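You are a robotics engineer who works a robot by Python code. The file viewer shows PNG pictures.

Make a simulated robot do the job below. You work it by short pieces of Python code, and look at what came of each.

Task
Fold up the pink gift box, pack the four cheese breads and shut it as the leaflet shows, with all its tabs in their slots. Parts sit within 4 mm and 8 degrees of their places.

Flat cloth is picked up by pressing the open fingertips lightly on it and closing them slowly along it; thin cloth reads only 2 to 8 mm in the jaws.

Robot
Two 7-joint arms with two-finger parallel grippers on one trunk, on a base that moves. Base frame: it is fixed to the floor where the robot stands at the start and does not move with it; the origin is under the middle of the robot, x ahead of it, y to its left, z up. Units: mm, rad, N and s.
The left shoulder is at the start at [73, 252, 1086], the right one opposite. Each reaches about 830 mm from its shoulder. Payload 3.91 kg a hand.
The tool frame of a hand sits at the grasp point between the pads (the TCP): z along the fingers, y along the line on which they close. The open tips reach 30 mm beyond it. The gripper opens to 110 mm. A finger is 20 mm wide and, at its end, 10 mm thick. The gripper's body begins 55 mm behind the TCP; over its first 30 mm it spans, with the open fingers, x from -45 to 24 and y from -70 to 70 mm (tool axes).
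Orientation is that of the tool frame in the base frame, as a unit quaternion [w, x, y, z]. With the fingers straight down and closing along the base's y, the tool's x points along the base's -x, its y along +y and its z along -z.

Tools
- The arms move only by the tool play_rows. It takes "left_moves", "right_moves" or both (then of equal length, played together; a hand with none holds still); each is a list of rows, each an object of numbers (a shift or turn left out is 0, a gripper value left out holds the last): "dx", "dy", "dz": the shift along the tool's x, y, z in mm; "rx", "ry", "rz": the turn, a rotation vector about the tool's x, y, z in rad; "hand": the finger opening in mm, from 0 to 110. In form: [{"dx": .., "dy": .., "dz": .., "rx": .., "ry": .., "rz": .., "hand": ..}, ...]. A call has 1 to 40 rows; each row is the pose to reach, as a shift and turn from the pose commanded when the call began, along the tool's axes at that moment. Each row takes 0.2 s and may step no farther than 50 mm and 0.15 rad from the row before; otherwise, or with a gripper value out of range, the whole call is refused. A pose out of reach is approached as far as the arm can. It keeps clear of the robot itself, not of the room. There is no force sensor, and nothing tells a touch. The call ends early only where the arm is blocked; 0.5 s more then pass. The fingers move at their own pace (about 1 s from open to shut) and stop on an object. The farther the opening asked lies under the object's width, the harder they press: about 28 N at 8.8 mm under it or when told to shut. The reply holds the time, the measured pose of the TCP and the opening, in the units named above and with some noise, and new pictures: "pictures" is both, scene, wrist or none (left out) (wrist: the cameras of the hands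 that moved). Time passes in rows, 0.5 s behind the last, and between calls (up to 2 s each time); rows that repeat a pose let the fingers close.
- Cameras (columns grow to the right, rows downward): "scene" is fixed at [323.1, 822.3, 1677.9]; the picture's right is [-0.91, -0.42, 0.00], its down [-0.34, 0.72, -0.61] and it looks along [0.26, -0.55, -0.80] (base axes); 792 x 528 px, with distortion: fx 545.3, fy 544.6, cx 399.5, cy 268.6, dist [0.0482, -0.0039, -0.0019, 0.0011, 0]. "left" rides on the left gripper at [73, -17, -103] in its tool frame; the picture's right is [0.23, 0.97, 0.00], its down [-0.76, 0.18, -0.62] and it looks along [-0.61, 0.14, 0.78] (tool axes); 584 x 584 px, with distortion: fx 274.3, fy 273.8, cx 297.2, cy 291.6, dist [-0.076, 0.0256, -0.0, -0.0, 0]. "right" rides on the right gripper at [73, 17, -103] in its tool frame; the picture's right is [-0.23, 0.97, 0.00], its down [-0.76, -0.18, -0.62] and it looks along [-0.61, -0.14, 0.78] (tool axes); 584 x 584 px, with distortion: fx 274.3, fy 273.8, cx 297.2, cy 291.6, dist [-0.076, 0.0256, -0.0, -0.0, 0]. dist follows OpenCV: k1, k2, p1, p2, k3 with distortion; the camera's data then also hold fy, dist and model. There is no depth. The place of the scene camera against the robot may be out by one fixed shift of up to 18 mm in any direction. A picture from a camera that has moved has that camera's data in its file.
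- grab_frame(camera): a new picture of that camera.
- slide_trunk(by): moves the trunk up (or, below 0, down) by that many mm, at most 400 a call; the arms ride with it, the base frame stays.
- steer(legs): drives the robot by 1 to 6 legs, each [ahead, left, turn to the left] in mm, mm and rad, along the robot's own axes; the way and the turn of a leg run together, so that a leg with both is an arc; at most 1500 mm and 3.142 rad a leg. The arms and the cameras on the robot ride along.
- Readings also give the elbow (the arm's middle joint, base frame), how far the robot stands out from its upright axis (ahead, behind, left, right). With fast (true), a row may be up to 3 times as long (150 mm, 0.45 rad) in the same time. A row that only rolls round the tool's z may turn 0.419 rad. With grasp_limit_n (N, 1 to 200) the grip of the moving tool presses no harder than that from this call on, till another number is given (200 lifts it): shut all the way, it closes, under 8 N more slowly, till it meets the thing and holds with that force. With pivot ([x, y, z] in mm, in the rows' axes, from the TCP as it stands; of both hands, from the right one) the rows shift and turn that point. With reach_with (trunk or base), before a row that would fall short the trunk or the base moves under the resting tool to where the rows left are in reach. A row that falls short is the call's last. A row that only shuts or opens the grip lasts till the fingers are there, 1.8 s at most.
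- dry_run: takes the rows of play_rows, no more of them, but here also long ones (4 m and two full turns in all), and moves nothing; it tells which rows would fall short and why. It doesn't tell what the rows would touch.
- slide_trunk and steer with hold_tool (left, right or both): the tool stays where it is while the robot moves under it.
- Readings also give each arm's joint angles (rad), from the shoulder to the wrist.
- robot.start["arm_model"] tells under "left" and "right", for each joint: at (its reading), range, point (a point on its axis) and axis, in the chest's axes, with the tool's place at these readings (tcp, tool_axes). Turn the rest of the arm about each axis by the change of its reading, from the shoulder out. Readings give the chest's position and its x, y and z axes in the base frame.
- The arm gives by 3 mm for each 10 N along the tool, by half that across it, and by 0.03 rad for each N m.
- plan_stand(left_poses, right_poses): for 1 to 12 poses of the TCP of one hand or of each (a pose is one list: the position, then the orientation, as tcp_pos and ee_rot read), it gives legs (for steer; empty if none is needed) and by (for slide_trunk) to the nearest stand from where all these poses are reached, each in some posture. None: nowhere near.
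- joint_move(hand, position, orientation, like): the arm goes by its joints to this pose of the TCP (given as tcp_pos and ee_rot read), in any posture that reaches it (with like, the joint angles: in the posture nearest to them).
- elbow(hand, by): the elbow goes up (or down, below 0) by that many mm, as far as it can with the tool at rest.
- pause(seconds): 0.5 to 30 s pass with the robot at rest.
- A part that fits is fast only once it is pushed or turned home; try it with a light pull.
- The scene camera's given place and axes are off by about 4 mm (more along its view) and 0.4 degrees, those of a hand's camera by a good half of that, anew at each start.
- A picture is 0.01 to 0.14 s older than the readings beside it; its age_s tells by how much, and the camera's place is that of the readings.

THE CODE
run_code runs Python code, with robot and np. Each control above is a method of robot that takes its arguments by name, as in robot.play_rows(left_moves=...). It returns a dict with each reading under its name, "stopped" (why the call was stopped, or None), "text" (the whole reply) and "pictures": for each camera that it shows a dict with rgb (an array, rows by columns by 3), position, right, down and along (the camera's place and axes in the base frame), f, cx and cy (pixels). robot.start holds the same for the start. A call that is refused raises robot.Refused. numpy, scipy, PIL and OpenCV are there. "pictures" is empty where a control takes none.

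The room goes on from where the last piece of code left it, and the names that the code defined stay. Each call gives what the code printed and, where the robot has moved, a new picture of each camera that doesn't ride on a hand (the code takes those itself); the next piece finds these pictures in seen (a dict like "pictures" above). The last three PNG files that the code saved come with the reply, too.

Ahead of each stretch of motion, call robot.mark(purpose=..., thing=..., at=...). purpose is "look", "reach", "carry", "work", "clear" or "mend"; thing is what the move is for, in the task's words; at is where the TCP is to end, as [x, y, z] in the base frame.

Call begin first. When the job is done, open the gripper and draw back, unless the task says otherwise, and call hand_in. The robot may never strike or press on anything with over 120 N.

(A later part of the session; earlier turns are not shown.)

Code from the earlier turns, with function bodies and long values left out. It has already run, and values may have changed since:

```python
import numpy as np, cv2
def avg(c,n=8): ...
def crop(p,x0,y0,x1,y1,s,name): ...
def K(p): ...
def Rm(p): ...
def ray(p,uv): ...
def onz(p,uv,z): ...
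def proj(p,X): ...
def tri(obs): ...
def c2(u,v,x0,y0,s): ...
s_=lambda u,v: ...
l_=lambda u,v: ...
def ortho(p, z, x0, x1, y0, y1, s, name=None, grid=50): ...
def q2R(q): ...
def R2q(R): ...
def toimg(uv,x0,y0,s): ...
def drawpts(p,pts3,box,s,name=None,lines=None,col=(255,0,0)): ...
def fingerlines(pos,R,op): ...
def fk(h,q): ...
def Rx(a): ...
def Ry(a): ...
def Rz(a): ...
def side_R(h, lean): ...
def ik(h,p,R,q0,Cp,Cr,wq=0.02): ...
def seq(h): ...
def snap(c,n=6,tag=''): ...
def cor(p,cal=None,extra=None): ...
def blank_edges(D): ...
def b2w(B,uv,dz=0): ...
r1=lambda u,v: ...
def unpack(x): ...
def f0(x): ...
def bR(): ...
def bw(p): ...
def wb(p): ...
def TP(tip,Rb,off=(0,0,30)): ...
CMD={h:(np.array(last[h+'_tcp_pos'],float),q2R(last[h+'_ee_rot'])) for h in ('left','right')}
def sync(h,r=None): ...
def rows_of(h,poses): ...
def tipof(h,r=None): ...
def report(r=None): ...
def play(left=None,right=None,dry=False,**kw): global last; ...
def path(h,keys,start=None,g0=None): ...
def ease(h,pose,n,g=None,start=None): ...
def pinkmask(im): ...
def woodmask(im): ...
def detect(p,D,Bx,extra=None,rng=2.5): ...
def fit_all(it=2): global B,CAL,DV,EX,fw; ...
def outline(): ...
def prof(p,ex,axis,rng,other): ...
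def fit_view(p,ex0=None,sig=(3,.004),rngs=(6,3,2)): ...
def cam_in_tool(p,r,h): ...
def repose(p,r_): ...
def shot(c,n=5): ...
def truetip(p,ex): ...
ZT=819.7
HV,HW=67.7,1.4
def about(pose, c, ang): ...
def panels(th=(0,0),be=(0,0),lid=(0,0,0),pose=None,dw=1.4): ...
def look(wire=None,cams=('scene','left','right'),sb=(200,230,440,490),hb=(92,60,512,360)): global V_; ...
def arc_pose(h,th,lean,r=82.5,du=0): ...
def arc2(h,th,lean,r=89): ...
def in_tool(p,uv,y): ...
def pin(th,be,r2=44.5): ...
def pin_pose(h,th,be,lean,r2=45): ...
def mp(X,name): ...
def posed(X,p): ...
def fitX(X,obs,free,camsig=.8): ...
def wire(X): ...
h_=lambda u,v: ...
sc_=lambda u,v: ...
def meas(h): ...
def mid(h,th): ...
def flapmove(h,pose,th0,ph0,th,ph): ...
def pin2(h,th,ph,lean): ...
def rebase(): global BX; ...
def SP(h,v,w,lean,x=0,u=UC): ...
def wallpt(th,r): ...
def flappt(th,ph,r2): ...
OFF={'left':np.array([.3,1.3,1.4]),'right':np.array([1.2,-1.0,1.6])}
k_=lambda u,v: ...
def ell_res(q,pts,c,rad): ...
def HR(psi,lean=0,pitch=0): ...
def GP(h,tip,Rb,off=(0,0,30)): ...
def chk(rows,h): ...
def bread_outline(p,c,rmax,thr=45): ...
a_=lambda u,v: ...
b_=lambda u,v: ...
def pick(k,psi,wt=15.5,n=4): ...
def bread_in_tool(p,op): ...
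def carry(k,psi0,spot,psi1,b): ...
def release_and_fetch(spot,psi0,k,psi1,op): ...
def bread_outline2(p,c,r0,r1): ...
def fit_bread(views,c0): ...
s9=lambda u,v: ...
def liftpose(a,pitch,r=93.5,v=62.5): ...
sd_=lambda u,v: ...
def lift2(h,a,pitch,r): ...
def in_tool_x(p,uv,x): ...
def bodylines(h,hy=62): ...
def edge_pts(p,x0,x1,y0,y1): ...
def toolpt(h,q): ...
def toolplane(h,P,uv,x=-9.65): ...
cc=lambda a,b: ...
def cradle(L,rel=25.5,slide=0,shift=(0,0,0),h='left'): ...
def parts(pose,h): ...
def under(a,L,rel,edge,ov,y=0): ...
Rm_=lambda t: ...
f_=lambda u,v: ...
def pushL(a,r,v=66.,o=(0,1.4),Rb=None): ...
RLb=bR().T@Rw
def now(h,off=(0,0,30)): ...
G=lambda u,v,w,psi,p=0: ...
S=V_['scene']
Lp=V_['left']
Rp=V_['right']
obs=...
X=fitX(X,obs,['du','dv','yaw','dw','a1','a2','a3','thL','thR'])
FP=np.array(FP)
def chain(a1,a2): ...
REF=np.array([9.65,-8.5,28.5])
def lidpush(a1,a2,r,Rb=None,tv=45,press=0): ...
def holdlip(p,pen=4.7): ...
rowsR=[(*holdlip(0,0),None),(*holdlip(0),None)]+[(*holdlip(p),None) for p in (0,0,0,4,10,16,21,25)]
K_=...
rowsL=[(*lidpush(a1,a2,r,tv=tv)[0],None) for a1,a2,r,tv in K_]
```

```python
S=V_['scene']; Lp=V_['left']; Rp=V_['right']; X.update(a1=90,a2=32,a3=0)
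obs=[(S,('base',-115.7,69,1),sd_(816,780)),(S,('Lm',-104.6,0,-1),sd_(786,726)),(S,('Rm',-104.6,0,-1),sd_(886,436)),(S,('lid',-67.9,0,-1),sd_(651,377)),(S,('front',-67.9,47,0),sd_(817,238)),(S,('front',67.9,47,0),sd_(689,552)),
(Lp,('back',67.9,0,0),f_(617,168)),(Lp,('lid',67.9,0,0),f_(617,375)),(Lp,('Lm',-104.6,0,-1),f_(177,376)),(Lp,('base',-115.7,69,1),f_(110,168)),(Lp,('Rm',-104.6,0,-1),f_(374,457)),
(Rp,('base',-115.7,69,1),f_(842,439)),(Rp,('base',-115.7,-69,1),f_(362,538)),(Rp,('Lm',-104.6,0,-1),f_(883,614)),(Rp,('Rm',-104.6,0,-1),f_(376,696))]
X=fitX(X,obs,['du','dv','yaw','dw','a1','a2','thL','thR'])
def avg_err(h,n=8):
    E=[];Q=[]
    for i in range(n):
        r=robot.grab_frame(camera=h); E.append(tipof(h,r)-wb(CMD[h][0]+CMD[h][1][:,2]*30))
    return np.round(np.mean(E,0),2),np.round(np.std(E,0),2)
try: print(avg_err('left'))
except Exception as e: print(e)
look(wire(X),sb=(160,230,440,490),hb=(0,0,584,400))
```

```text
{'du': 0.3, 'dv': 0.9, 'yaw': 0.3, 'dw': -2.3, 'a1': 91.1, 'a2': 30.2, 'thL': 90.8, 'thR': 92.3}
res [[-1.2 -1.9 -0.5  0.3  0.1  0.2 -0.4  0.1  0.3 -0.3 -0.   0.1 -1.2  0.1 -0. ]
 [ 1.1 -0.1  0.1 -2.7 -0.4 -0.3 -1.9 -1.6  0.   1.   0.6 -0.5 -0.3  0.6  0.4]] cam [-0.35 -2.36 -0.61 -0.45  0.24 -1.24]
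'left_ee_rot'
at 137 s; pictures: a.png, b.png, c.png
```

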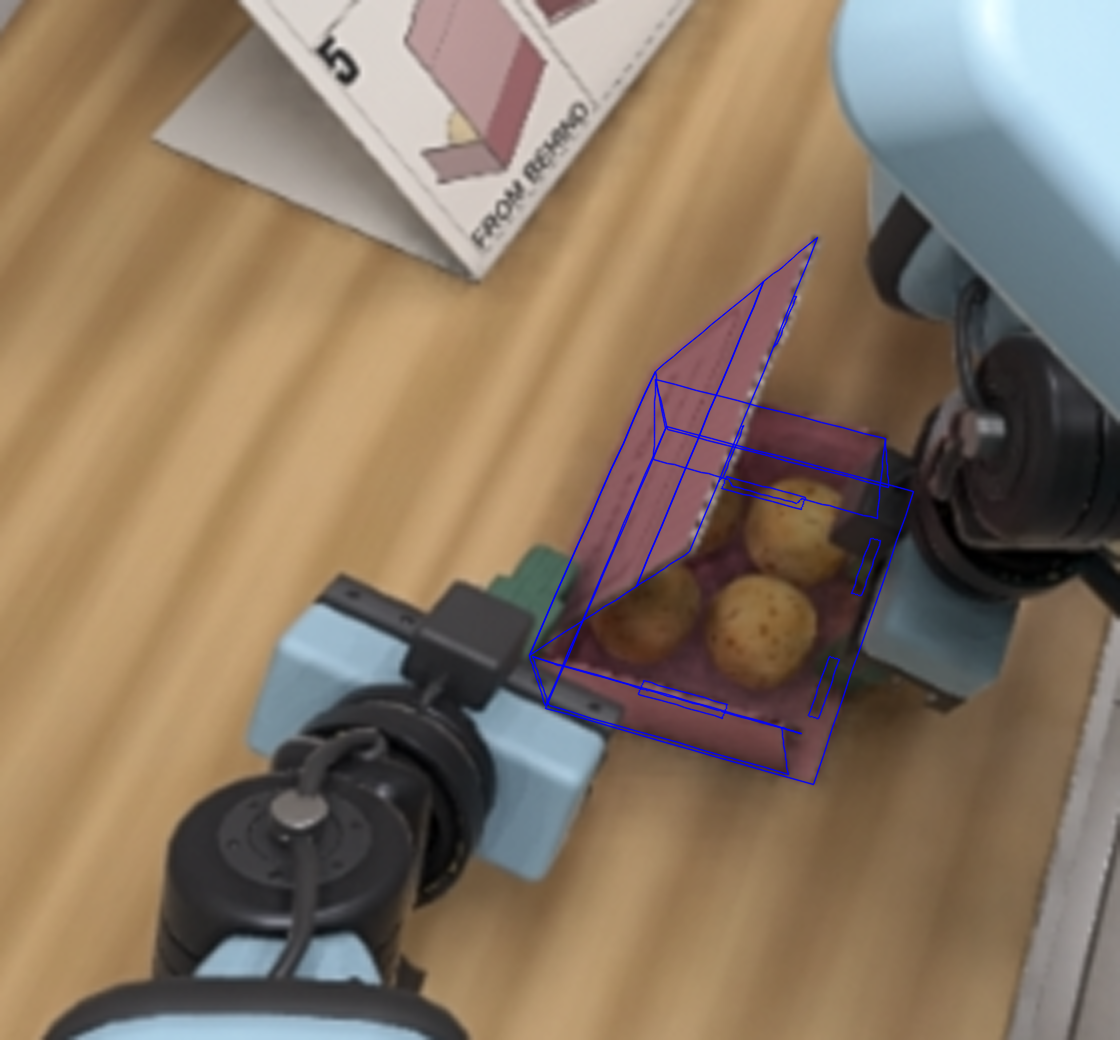

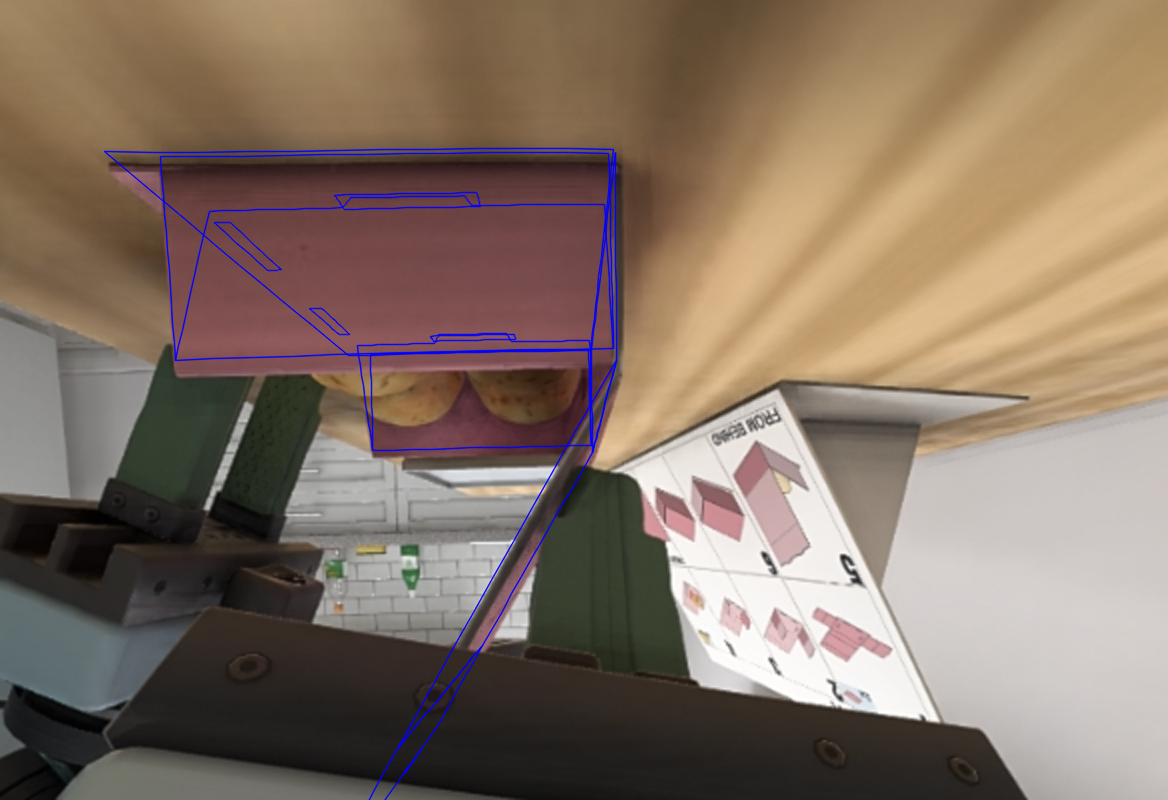

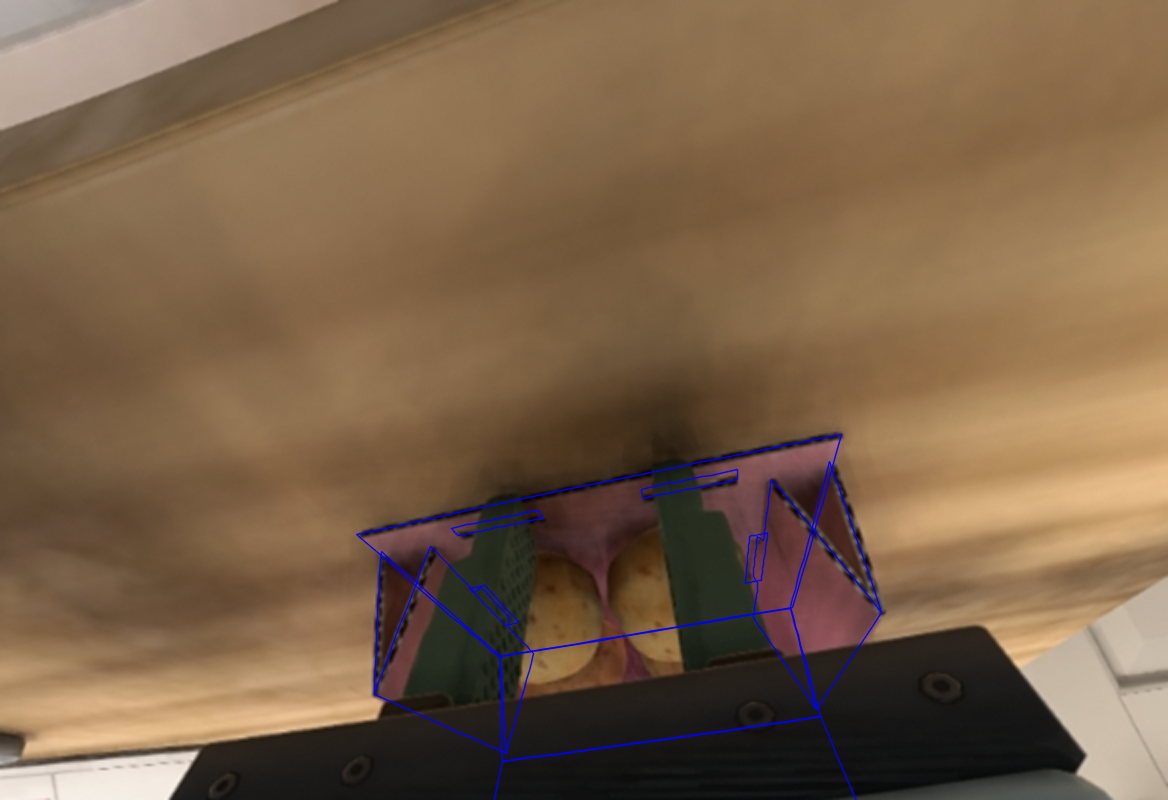

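```python
X['dw']=0
print(wb(lidpush(91,30.2,21.5,press=5.0)[0][0])-wb(CMD['left'][0]))
K_=[(37,21.5,5.1),(44,21.6,5.2),(47,21.7,5.2),(49,21.8,5.2),(52,22,5.1),(57,22.2,5),(65,22.4,4.9),(74,22.6,4.7),(83,22.8,4.5),(89,23,4.3)]
rowsL=[(*lidpush(91,a2,r,press=pr)[0],None) for a2,r,pr in K_]
P=CMD['right']; t0=now('right'); print(t0)
rowsR=[(*P,None)]*2+path('right',[(1,G(-113,0.3,11,0,25),None),(3,G(-168,2,24,0,25),50),(4,G(-178,4,52,0,22),70),(2,G(-165,5,68,0,17),70),(2,G(-146,5,63,0,12),70)])
print(chk(rowsL,'left'),chk(rowsR,'right'))
for i,r in enumerate(rowsR):
    a2=K_[min(i,len(K_)-1)][0]; h,d,n=chain(91,a2); p,R=r[:2]
    C=np.array([wb(p+R@np.array(q,float))[[0,2]] for q in [(-9.65,0,z) for z in range(-55,31,5)]+[(-45,0,z) for z in range(-100,-54,5)]+[(-40,0,z) for z in range(-230,-100,10)]])
    s=np.clip((C-h)@d,0,158); print(i,89-a2,np.round(wb(p+R[:,2]*30)),round(np.linalg.norm(C-h-s[:,None]*d,axis=1).min(),1))
play(left=rowsL,right=rowsR,dry=True)
```

```text
[ 0.37 -0.   -0.24]
[-108.     0.3    1.1]
(10, array([3.38, 0.  ])) (14, array([24.16,  0.04]))
0 52 [-109.    1.    1.] 42.9
1 45 [-109.    1.    1.] 25.0
2 42 [-114.    1.   11.] 13.3
3 40 [-130.    2.   16.] 20.7
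4 37 [-154.    2.   20.] 33.4
5 32 [-169.    3.   24.] 33.0
6 24 [-173.    3.   30.] 25.0
7 15 [-176.    4.   37.] 33.5
8 6 [-178.    4.   44.] 18.4
9 0 [-179.    5.   52.] 12.8
10 0 [-174.    6.   62.] 16.2
11 0 [-166.    6.   68.] 20.3
12 0 [-157.    6.   67.] 19.3
13 0 [-147.    6.   63.] 14.5
right hand would fall short: row 10 (row 10: the arm would meet the robot's body; short by 10.0 mm and 0.017 rad; another posture of the arm reaches the last pose; with reach_with the robot looks for a place from which the rows are in reach)
at 137 s; pictures: scene
```

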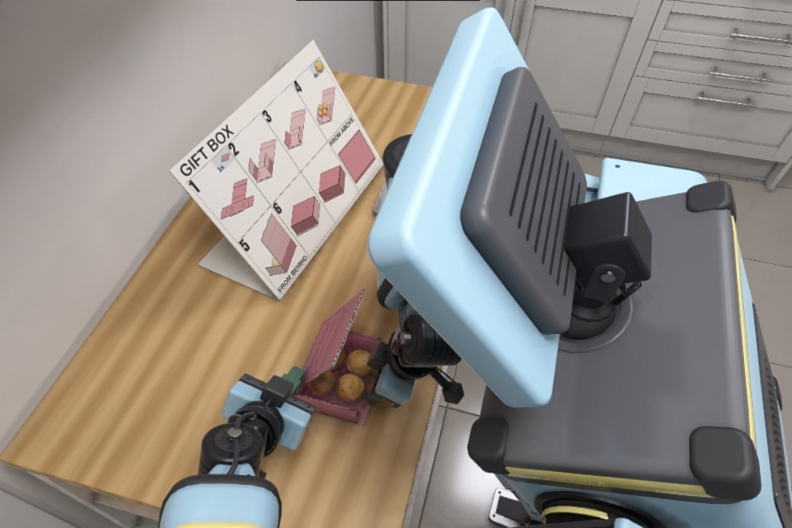

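```python
rowsR=[(*P,None)]*2+path('right',[(1,G(-113,0.3,11,0,25),None),(3,G(-166,0,22,0,22),60),(2,G(-177,0,36,0,14),86),(2,G(-179,0,60,0,8),86),(2,G(-166,1,78,0,8),86),(2,G(-147,1,72,0,8),86)])
print(chk(rowsR,'right'))
for i,r in enumerate(rowsR):
    a2=K_[min(i,len(K_)-1)][0]; p,R=r[:2]; o=[]
    for da in (-5,0,5):
        h,d,n=chain(91,min(89,a2+da))
        C=np.array([wb(p+R@np.array(q,float))[[0,2]] for q in [(-9.65,0,z) for z in range(-55,31,5)]+[(-45,0,z) for z in range(-100,-54,5)]+[(-40,0,z) for z in range(-230,-100,10)]])
        s=np.clip((C-h)@d,0,158); o.append(round(np.linalg.norm(C-h-s[:,None]*d,axis=1).min(),1))
    print(i,89-a2,np.round(wb(p+R[:,2]*30)),o)
r=play(left=rowsL,right=rowsR,dry=True)
```

```text
(14, array([21.88,  0.07]))
0 52 [-109.    1.    1.] [np.float64(55.4), np.float64(42.9), np.float64(30.2)]
1 45 [-109.    1.    1.] [np.float64(37.9), np.float64(25.0), np.float64(11.9)]
2 42 [-114.    1.   11.] [np.float64(27.1), np.float64(13.3), np.float64(1.5)]
3 40 [-129.    1.   15.] [np.float64(30.4), np.float64(17.7), np.float64(5.5)]
4 37 [-151.    1.   18.] [np.float64(39.7), np.float64(27.6), np.float64(15.9)]
5 32 [-167.    1.   22.] [np.float64(38.8), np.float64(27.4), np.float64(16.6)]
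6 24 [-174.    1.   28.] [np.float64(19.5), np.float64(15.2), np.float64(22.3)]
7 15 [-178.    1.   36.] [np.float64(25.6), np.float64(28.1), np.float64(21.9)]
8 6 [-179.    1.   48.] [np.float64(20.3), np.float64(15.6), np.float64(12.2)]
9 0 [-180.    1.   60.] [np.float64(13.0), np.float64(16.2), np.float64(16.2)]
10 0 [-175.    1.   72.] [np.float64(11.9), np.float64(23.6), np.float64(23.6)]
11 0 [-167.    2.   78.] [np.float64(15.1), np.float64(28.9), np.float64(28.9)]
12 0 [-158.    2.   77.] [np.float64(15.1), np.float64(28.1), np.float64(28.1)]
13 0 [-148.    2.   72.] [np.float64(10.7), np.float64(22.9), np.float64(22.9)]
every row is in reach
at 137 s; pictures: scene
```

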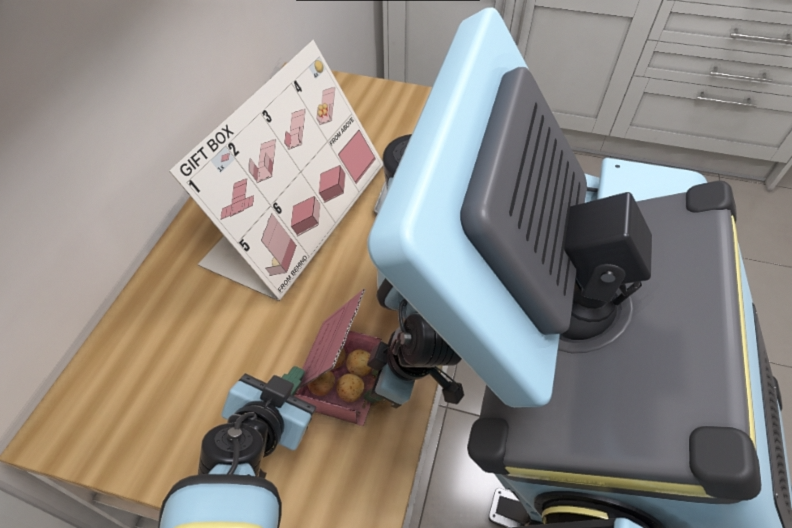

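```python
K_=[(37,21.5,5.1),(44,21.6,5.2),(45.5,21.7,5.2),(48,21.8,5.2),(51.5,22,5.1),(57,22.2,5),(65,22.4,4.9),(74,22.6,4.7),(83,22.8,4.5),(89,23,4.3)]
rowsL=[(*lidpush(91,a2,r,press=pr)[0],None) for a2,r,pr in K_]
rowsR=[(*P,None)]*2+path('right',[(1,G(-115,0.3,11,0,25),None),(3,G(-166,0,22,0,22),60),(2,G(-177,0,36,0,14),86),(2,G(-179,0,60,0,8),86),(2,G(-166,1,78,0,8),86),(2,G(-147,1,72,0,8),86)])
robot.mark(purpose='work',thing='lid of the gift box, down onto the side walls',at=[float(x) for x in rowsL[-1][0]])
play(left=rowsL,right=rowsR); look(None,sb=(160,230,440,490),hb=(0,0,584,400))
```

```text
t 140.4 stopped None
left tip [-17.54  44.14  60.2 ] err [-0.18  0.52  4.03] rot err [-0.3  -0.34  0.21] open 0.0 q [2.594, 0.707, -2.321, 1.995, -0.117, 0.344, 1.381]
right tip [-148.26    1.41   70.99] err [-0.22 -0.55 -1.01] rot err [0.1  0.06 0.05] open 86.2 q [2.206, 0.227, -1.445, 2.168, 1.573, -1.698, 1.925]
at 140 s; pictures: scene, a.png, b.png, c.png
```

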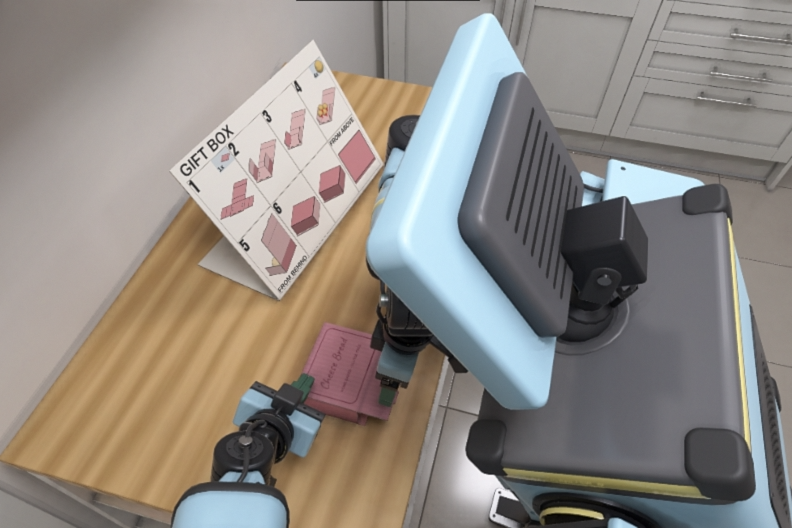

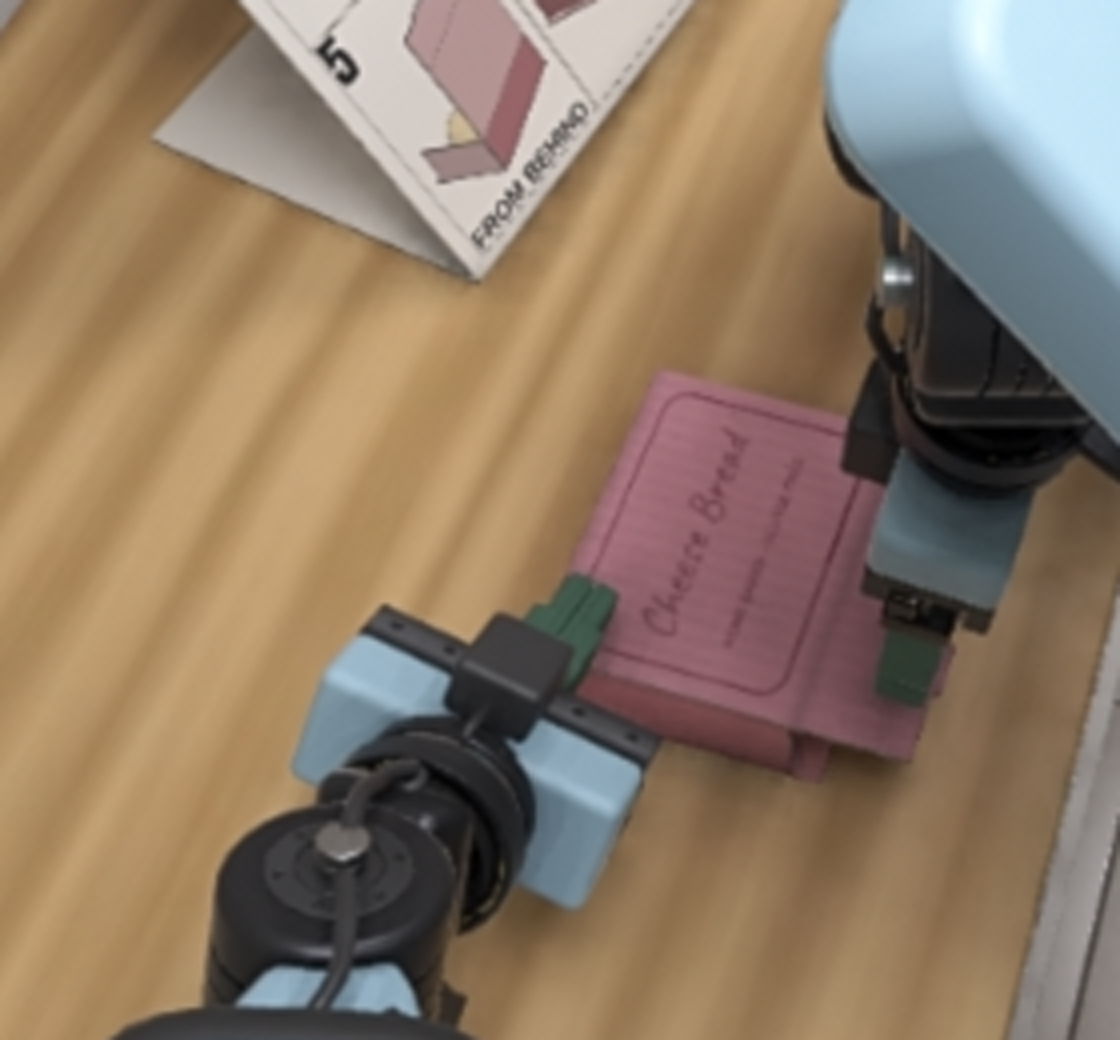

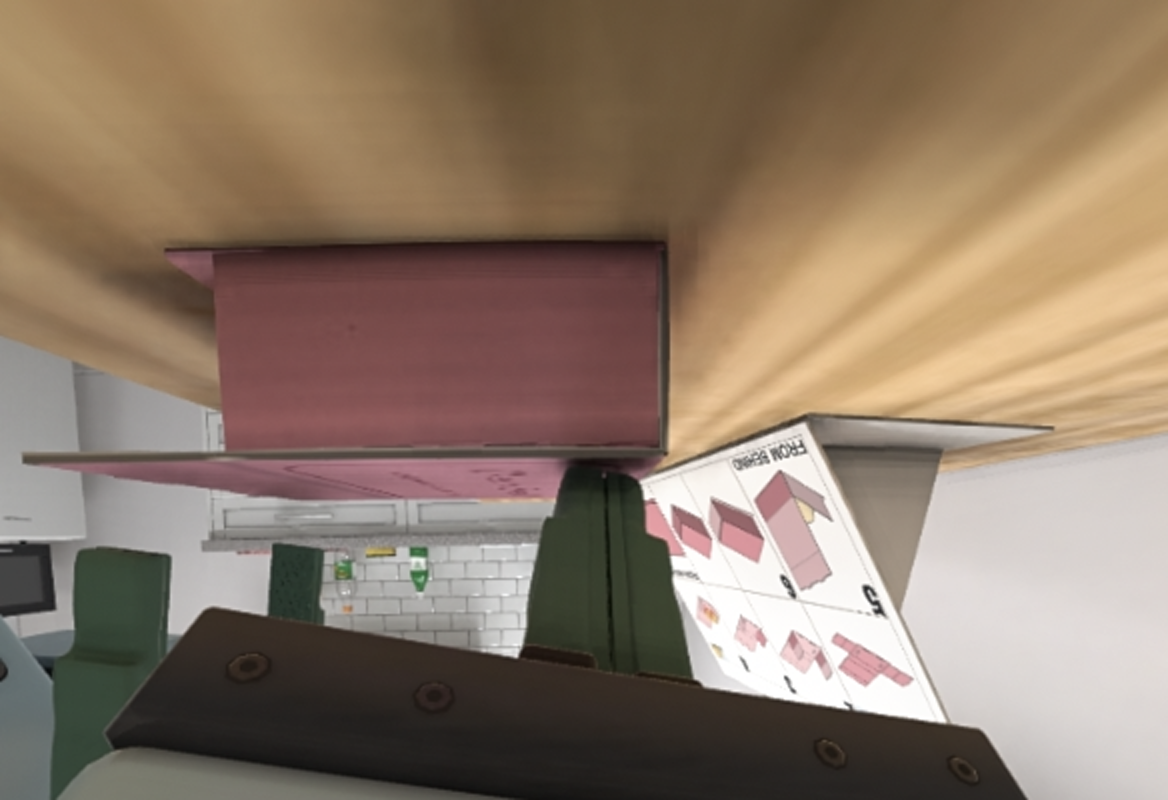

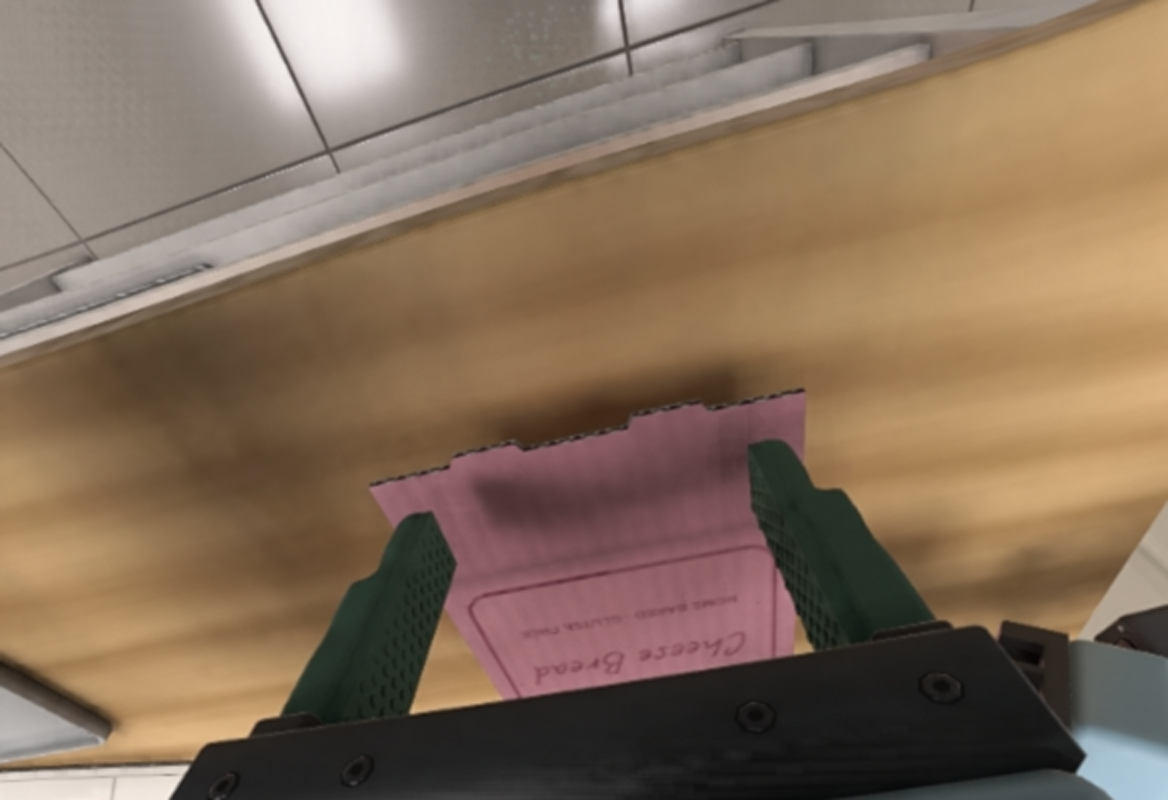

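```python
S=V_['scene']; Lp=V_['left']; Rp=V_['right']; X.update(a1=91,a2=89,a3=0)
obs=[(S,('base',-115.7,69,1),sd_(820,781)),(S,('lid',-67.9,0,-1),sd_(659,370)),(S,('front',67.9,47,-1),sd_(912,760)),(S,('front',67.9,0,-1),sd_(795,728)),
(Lp,('back',67.9,0,0),f_(663,245)),(Lp,('lid',67.9,0,0),f_(664,450)),(Lp,('Lw',-104.6,2,-1),f_(213,254)),(Lp,('base',-115.7,69,1),f_(165,251)),(Lp,('front',67.9,47,0),f_(23,458)),
(Rp,('front',67.9,47,-1),f_(805,393)),(Rp,('front',-67.9,47,-1),f_(370,489))]
X=fitX(X,obs,['du','dv','yaw','dw','a1','a2','a3'],camsig=1.5)
Z=fitX(X,[o for o in obs if o[0] is Lp],['du','dv','dw','a1','a2'],camsig=.01)
for uv in [(805,393),(370,489),(630,416),(701,404),(452,458),(513,443)]: print(wb(onz(cor(Rp),f_(*uv),ZT+52.3)))
crop(Lp,60,100,360,250,5,'a.png')
```

```text
{'du': -2.2, 'dv': -0.6, 'yaw': 0.2, 'dw': -2.4, 'a1': 90.1, 'a2': 91.9, 'a3': -4.7}
res [[-0.1  0.2 -0.4 -0.1 -0.4  0.4  0.1  0.3 -0.5  0.3 -0.3]
 [ 0.2 -0.9 -0.3  0.1 -1.4 -0.5  0.4  1.  -0.1 -0.1  0.1]] cam [ 0.08  0.02 -0.91 -0.58 -1.68 -0.69]
{'du': -1.6, 'dv': -1.1, 'dw': -0.7, 'a1': 90.1, 'a2': 91.9}
res [[-0.4  0.4  0.1  0.3 -0.4]
 [-1.4 -0.4  0.5  1.   0. ]] cam [ 0. -0. -0.]
[-159.31   64.8    52.3 ]
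[-158.81  -65.75   52.3 ]
[-163.48   16.43   52.3 ]
[-162.51   36.22   52.3 ]
[-162.79  -36.84   52.3 ]
[-163.14  -17.88   52.3 ]
at 140 s; pictures: a.png
```

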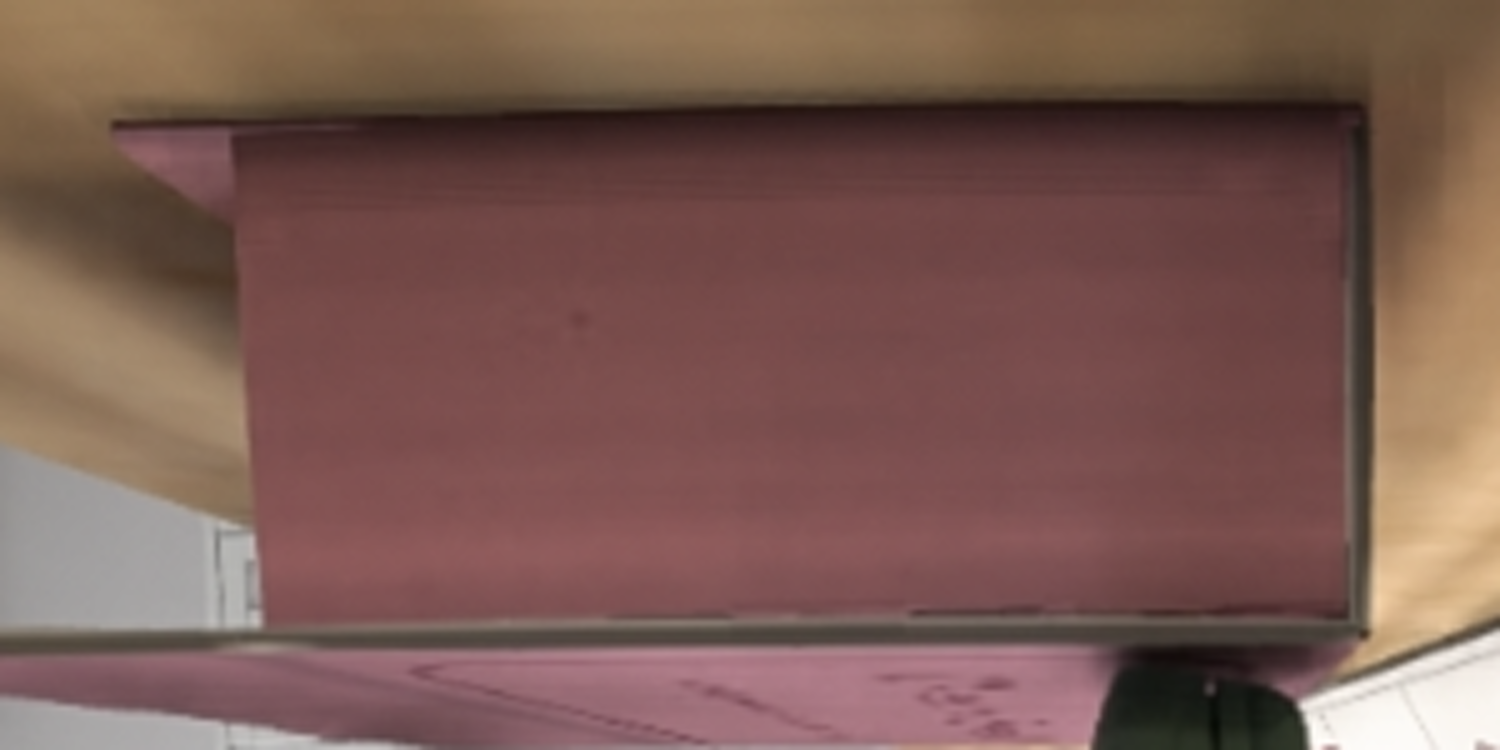

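```python
Rw=bR()@RLb; X.update(du=-2,dv=-.7,yaw=.2,dw=0,a1=90.3,a2=90.7,a3=-1); rebase(); RLb=bR().T@Rw
HF=np.array([-107.8,50.]); FAR=(-9.65,0,30)
def front(th,r,lift=0,press=0,p=12):
    t=np.radians(th); d=np.array([-np.cos(t),-np.sin(t)]); m=np.array([-np.sin(t),np.cos(t)])
    c=HF+r*d+(1.35-press)*m+[0,lift]; return GP('right',(c[0],0,c[1]),Ry(-p)@HR(0),FAR)
print(now('right',FAR))
KF=[(-20,27,0,0,8),(-3,26.5,0,0,8),(14,27.5,0,1,8.5),(29,29.5,0,2,9.5),(43,32,0,2,10.5),(55,34.5,0,2,11.5),(64,37,0,1.8,12),(69,38,2,1.7,12),(73,38,7.5,1.6,12),(75,38,10.5,1.6,12)]
rowsR=[(*front(*k),None) for k in KF]
for r in rowsR: print(np.round(wb(r[0]+r[1]@FAR)+OFF['right'],1),end=' ')
L0=(CMD['left'][0].copy(),CMD['left'][1].copy())
rowsL=[(L0[0]+bR()@np.array([-s,0,0]),L0[1],None) for s in (0,0,0,0,0,.2,.5,.8,1,1)]
print(chk(rowsR,'right')); r=robot.dry_run(right_moves=rows_of('right',rowsR)); print(r['text'])
assert 'every row' in r['text']
robot.mark(purpose='work',thing='front wall of the gift box, fold down',at=[float(x) for x in rowsR[-1][0]])
play(left=rowsL,right=rowsR); look(None,sb=(160,230,440,490),hb=(0,0,584,400))
crop(V_['left'],40,100,360,260,4,'b.png'); crop(V_['right'],160,170,460,340,4,'c.png')
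```

```text
[-135.43    1.99   73.34]
[-132.7   -0.    60.5] [-134.2    0.    52.7] [-134.6   -0.    43.7] [-133.3    0.    35.1] [-130.8   -0.    27.7] [-127.1   -0.    21.4] [-123.6    0.    16.5] [-121.1   -0.    16.4] [-118.7    0.    21.1] [-117.4    0.    23.7] (10, array([13.28,  0.02]))
every row is in reach
t 142.7 stopped None
left tip [-15.42  44.51  60.2 ] err [0.79 0.33 4.03] rot err [-0.31 -0.34  0.21] open 0.0 q [2.592, 0.707, -2.32, 1.993, -0.117, 0.34, 1.381]
right tip [-129.57   -1.4    21.89] err [-1.42 -2.29  0.23] rot err [-0.1   0.61  0.44] open 86.2 q [2.135, 0.241, -1.56, 2.182, 1.384, -1.651, 1.913]
at 143 s; pictures: scene, a.png, b.png, c.png
```

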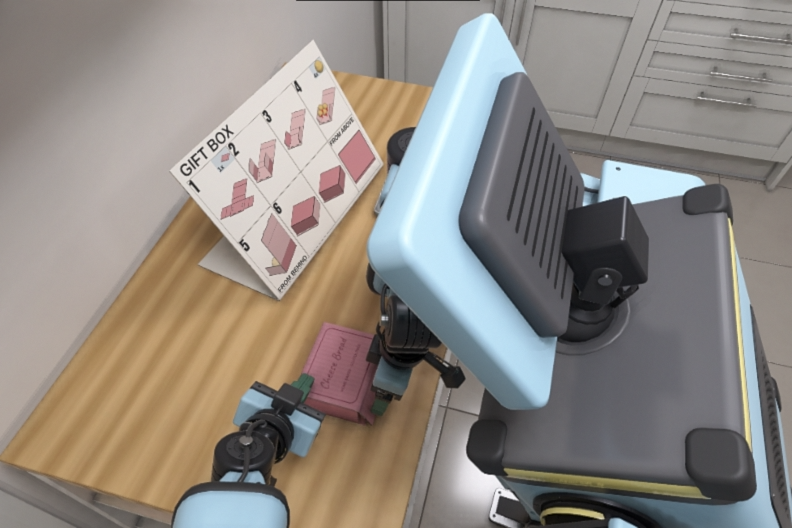

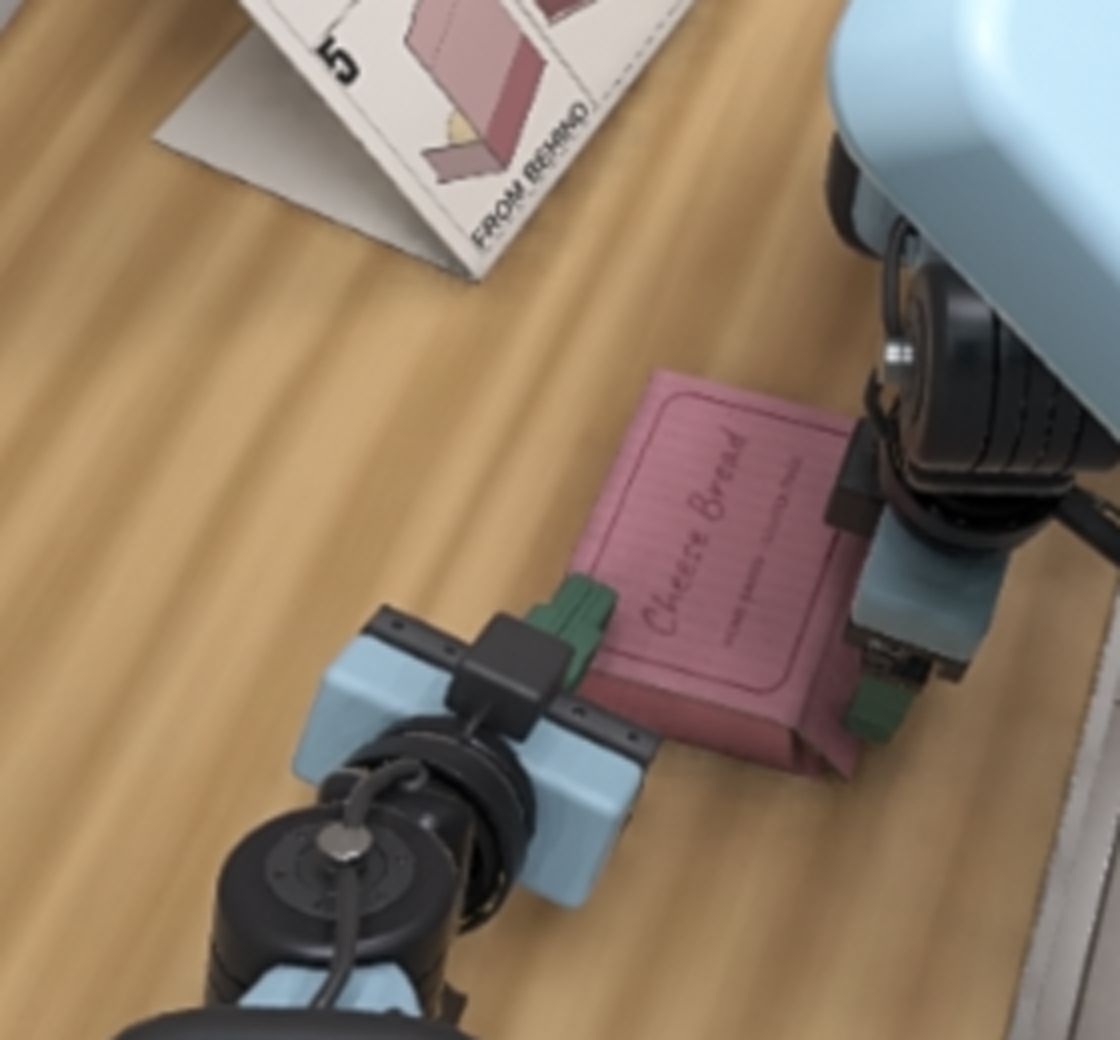

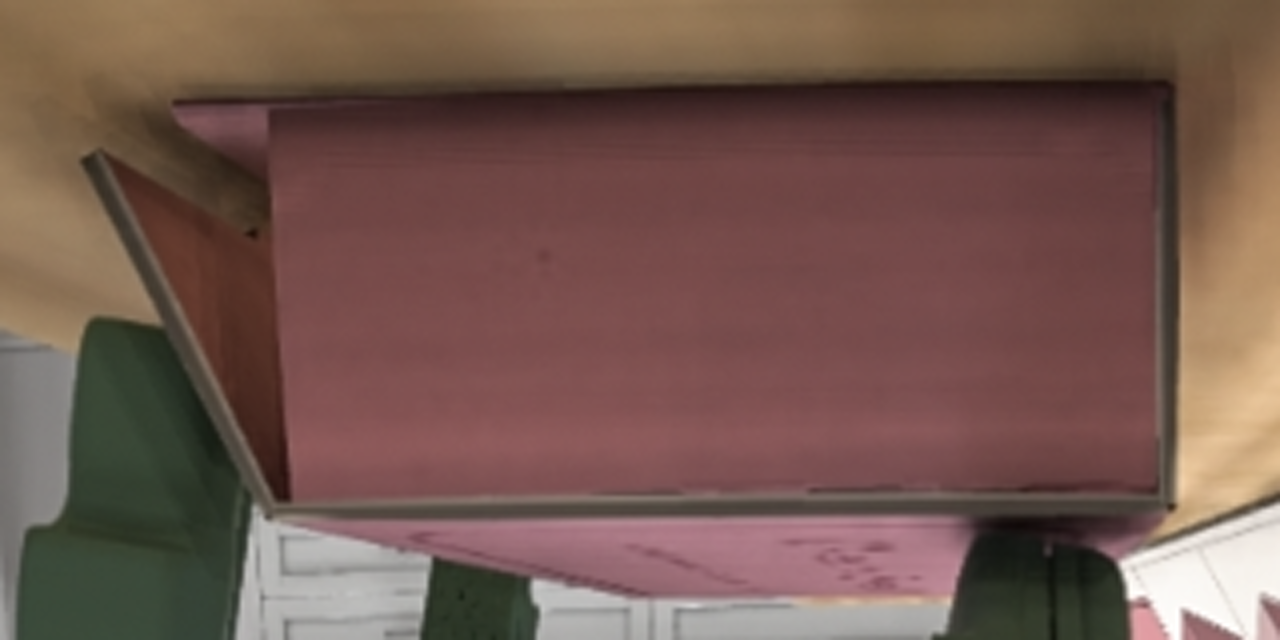

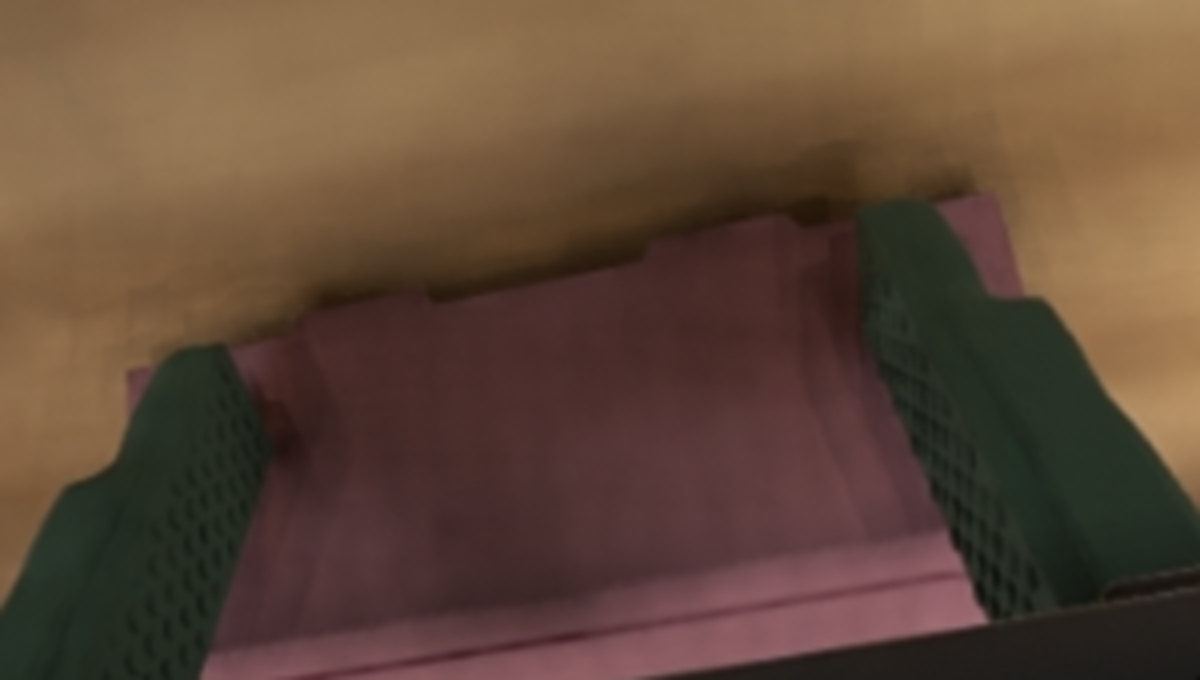

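```python
def onv(P,uv,v):
    c=cor(P); o=wb(c['position']); d=bR().T@ray(c,uv); return o+d*(v-o[1])/d[1]
l_=lambda u,v:c2(u,v,40,100,4); r_=lambda u,v:c2(u,v,160,170,4)
def side(Lp,pts,v0=0):
    Q={k:onv(Lp,l_(*uv),v+v0) for k,(uv,v) in pts.items()}
    for k,q in Q.items(): print(k,np.round(q[[0,2]],1),end=' | ')
    print(); return Q
Q=side(V_['left'],dict(lip=((174,103),69),wallfoot=((269,109),69),walltop=((292,500),69),root=((1168,86),67.9),hinge=((1169,502),67.9),crease=((274,510),67.9),end=((92,156),67.9)))
d=Q['end']-Q['crease']; print('theta',np.degrees(np.arctan2(-d[2],-d[0])),np.linalg.norm(d))
print('finger far edge',wb(meas('right')[0]+meas('right')[1]@FAR), onv(V_['left'],l_(163,329),53))
print([np.round(wb(onz(cor(V_['right']),r_(*uv),ZT+w)),1) for uv,w in (((994,194),8.5),((127,370),8.5),((785,214),6),((649,243),6),((428,289),6),((303,316),6))])
```

```text
lip [-114.7    2. ] | wallfoot [-103.7    2.9] | walltop [-103.2   48.1] | root [1.1 1.3] | hinge [ 0.4 50.4] | crease [-106.1   49. ] | end [-125.5    7.2] | 
theta 65.12481263207773 46.03703074302
finger far edge [-120.11   -1.32   23.8 ] [-129.33   53.     22.42]
[array([-129. ,   64. ,    8.5]), array([-128.3,  -68.4,    8.5]), array([-130.6,   35. ,    6. ]), array([-130.2,   15.1,    6. ]), array([-129.9,  -18.6,    6. ]), array([-129.7,  -38.6,    6. ])]
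at 143 s; pictures: none, as the robot has not moved
```

```python
HF=np.array([-107.,49.])
R0b=bR().T@CMD['left'][1]; p0=wb(CMD['left'][0])
def low(Rb): Q=FP@Rb.T; return Q[Q[:,2].argmin()]
def roll_left(steps,dz=0):
    # roll about the tool z without slip on the lid
    out=[]; p=p0.copy(); Rb=R0b.copy(); a=0
    for tgt,z in steps:
        while abs(tgt-a)>1e-6:
            s=np.clip(tgt-a,-.5,.5); Q=FP@Rb.T; q=FP[Q[:,2].argmin()]; R2=Rb@Rz(s); p=p+Rb@q-R2@q
            p[2]+= (p0[2]+low(R0b)[2])-(p[2]+low(R2)[2]); Rb=R2; a+=s
        out.append((bw(p+[0,0,z]),bR()@Rb,None)); print(tgt,'contact',np.round(p+low(Rb)+OFF['left'],1),'y',np.round(Rb[:,1],2))
    return out
print(np.round(p0+low(R0b)+OFF['left'],1)); sgn=1 if (R0b@Rz(5))[2,1]<R0b[2,1] else -1
rowsL=roll_left([(sgn*6,0),(sgn*14,-.2),(sgn*21,-.5),(sgn*24,-.6)])
def fpt(u,w,p=12): return GP('right',(u,0,w),Ry(-p)@HR(0),FAR)
rowsR=[(*fpt(*k),None) for k in [(-117.0,23.4),(-116.2,23.0),(-115.2,22.6),(-114.2,23.0),(-113.4,25.5),(-112.9,28.0)]]
print(chk(rowsL,'left'),chk(rowsR,'right')); r=play(left=rowsL,right=rowsR,dry=True)
```

```text
[-20.7  51.7  47.5]
-6 contact [-20.7  51.7  47.5] y [ 0.99 -0.04  0.12]
-14 contact [-19.7  51.6  47.5] y [1.   0.04 0.  ]
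-21 contact [-6.7 52.3 47.5] y [ 0.99  0.11 -0.1 ]
-24 contact [-6.7 52.3 47.5] y [ 0.98  0.13 -0.14]
(4, array([1.71, 0.14])) (6, array([2.62, 0.  ]))
every row is in reach
at 143 s; pictures: scene
```

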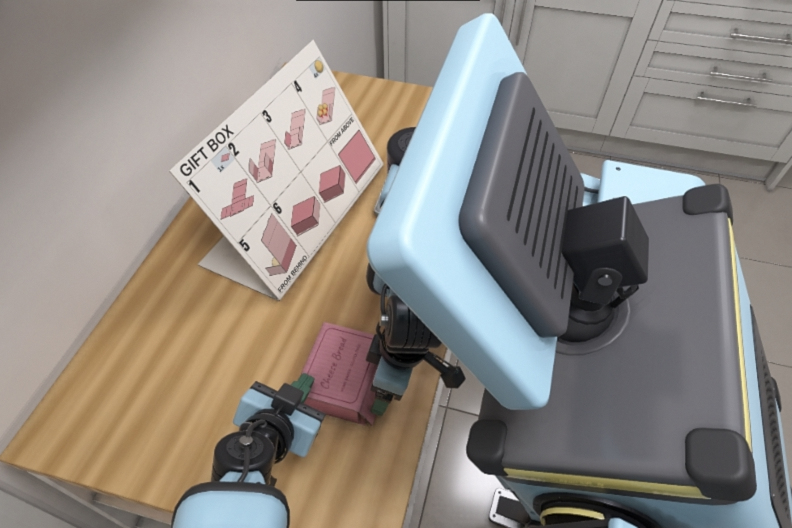

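```python
robot.mark(purpose='work',thing='front wall of the gift box, lift its tabs over the lip',at=[float(x) for x in rowsR[-1][0]])
play(left=rowsL,right=rowsR); look(None,sb=(160,230,440,490),hb=(0,0,584,400))
crop(V_['left'],40,60,400,300,4,'b.png'); crop(V_['right'],160,170,460,340,4,'c.png')
```

```text
t 144.3 stopped None
left tip [-12.6   44.87  59.06] err [-0.61  0.37  3.63] rot err [-0.66 -0.4  -0.02] open 0.0 q [2.628, 0.67, -2.379, 1.979, 0.068, 0.353, 1.63]
right tip [-125.47   -0.82   27.13] err [-2.01 -1.88  1.16] rot err [0.22 0.24 0.35] open 86.2 q [2.14, 0.246, -1.548, 2.175, 1.389, -1.651, 1.899]
at 144 s; pictures: scene, a.png, b.png, c.png
```

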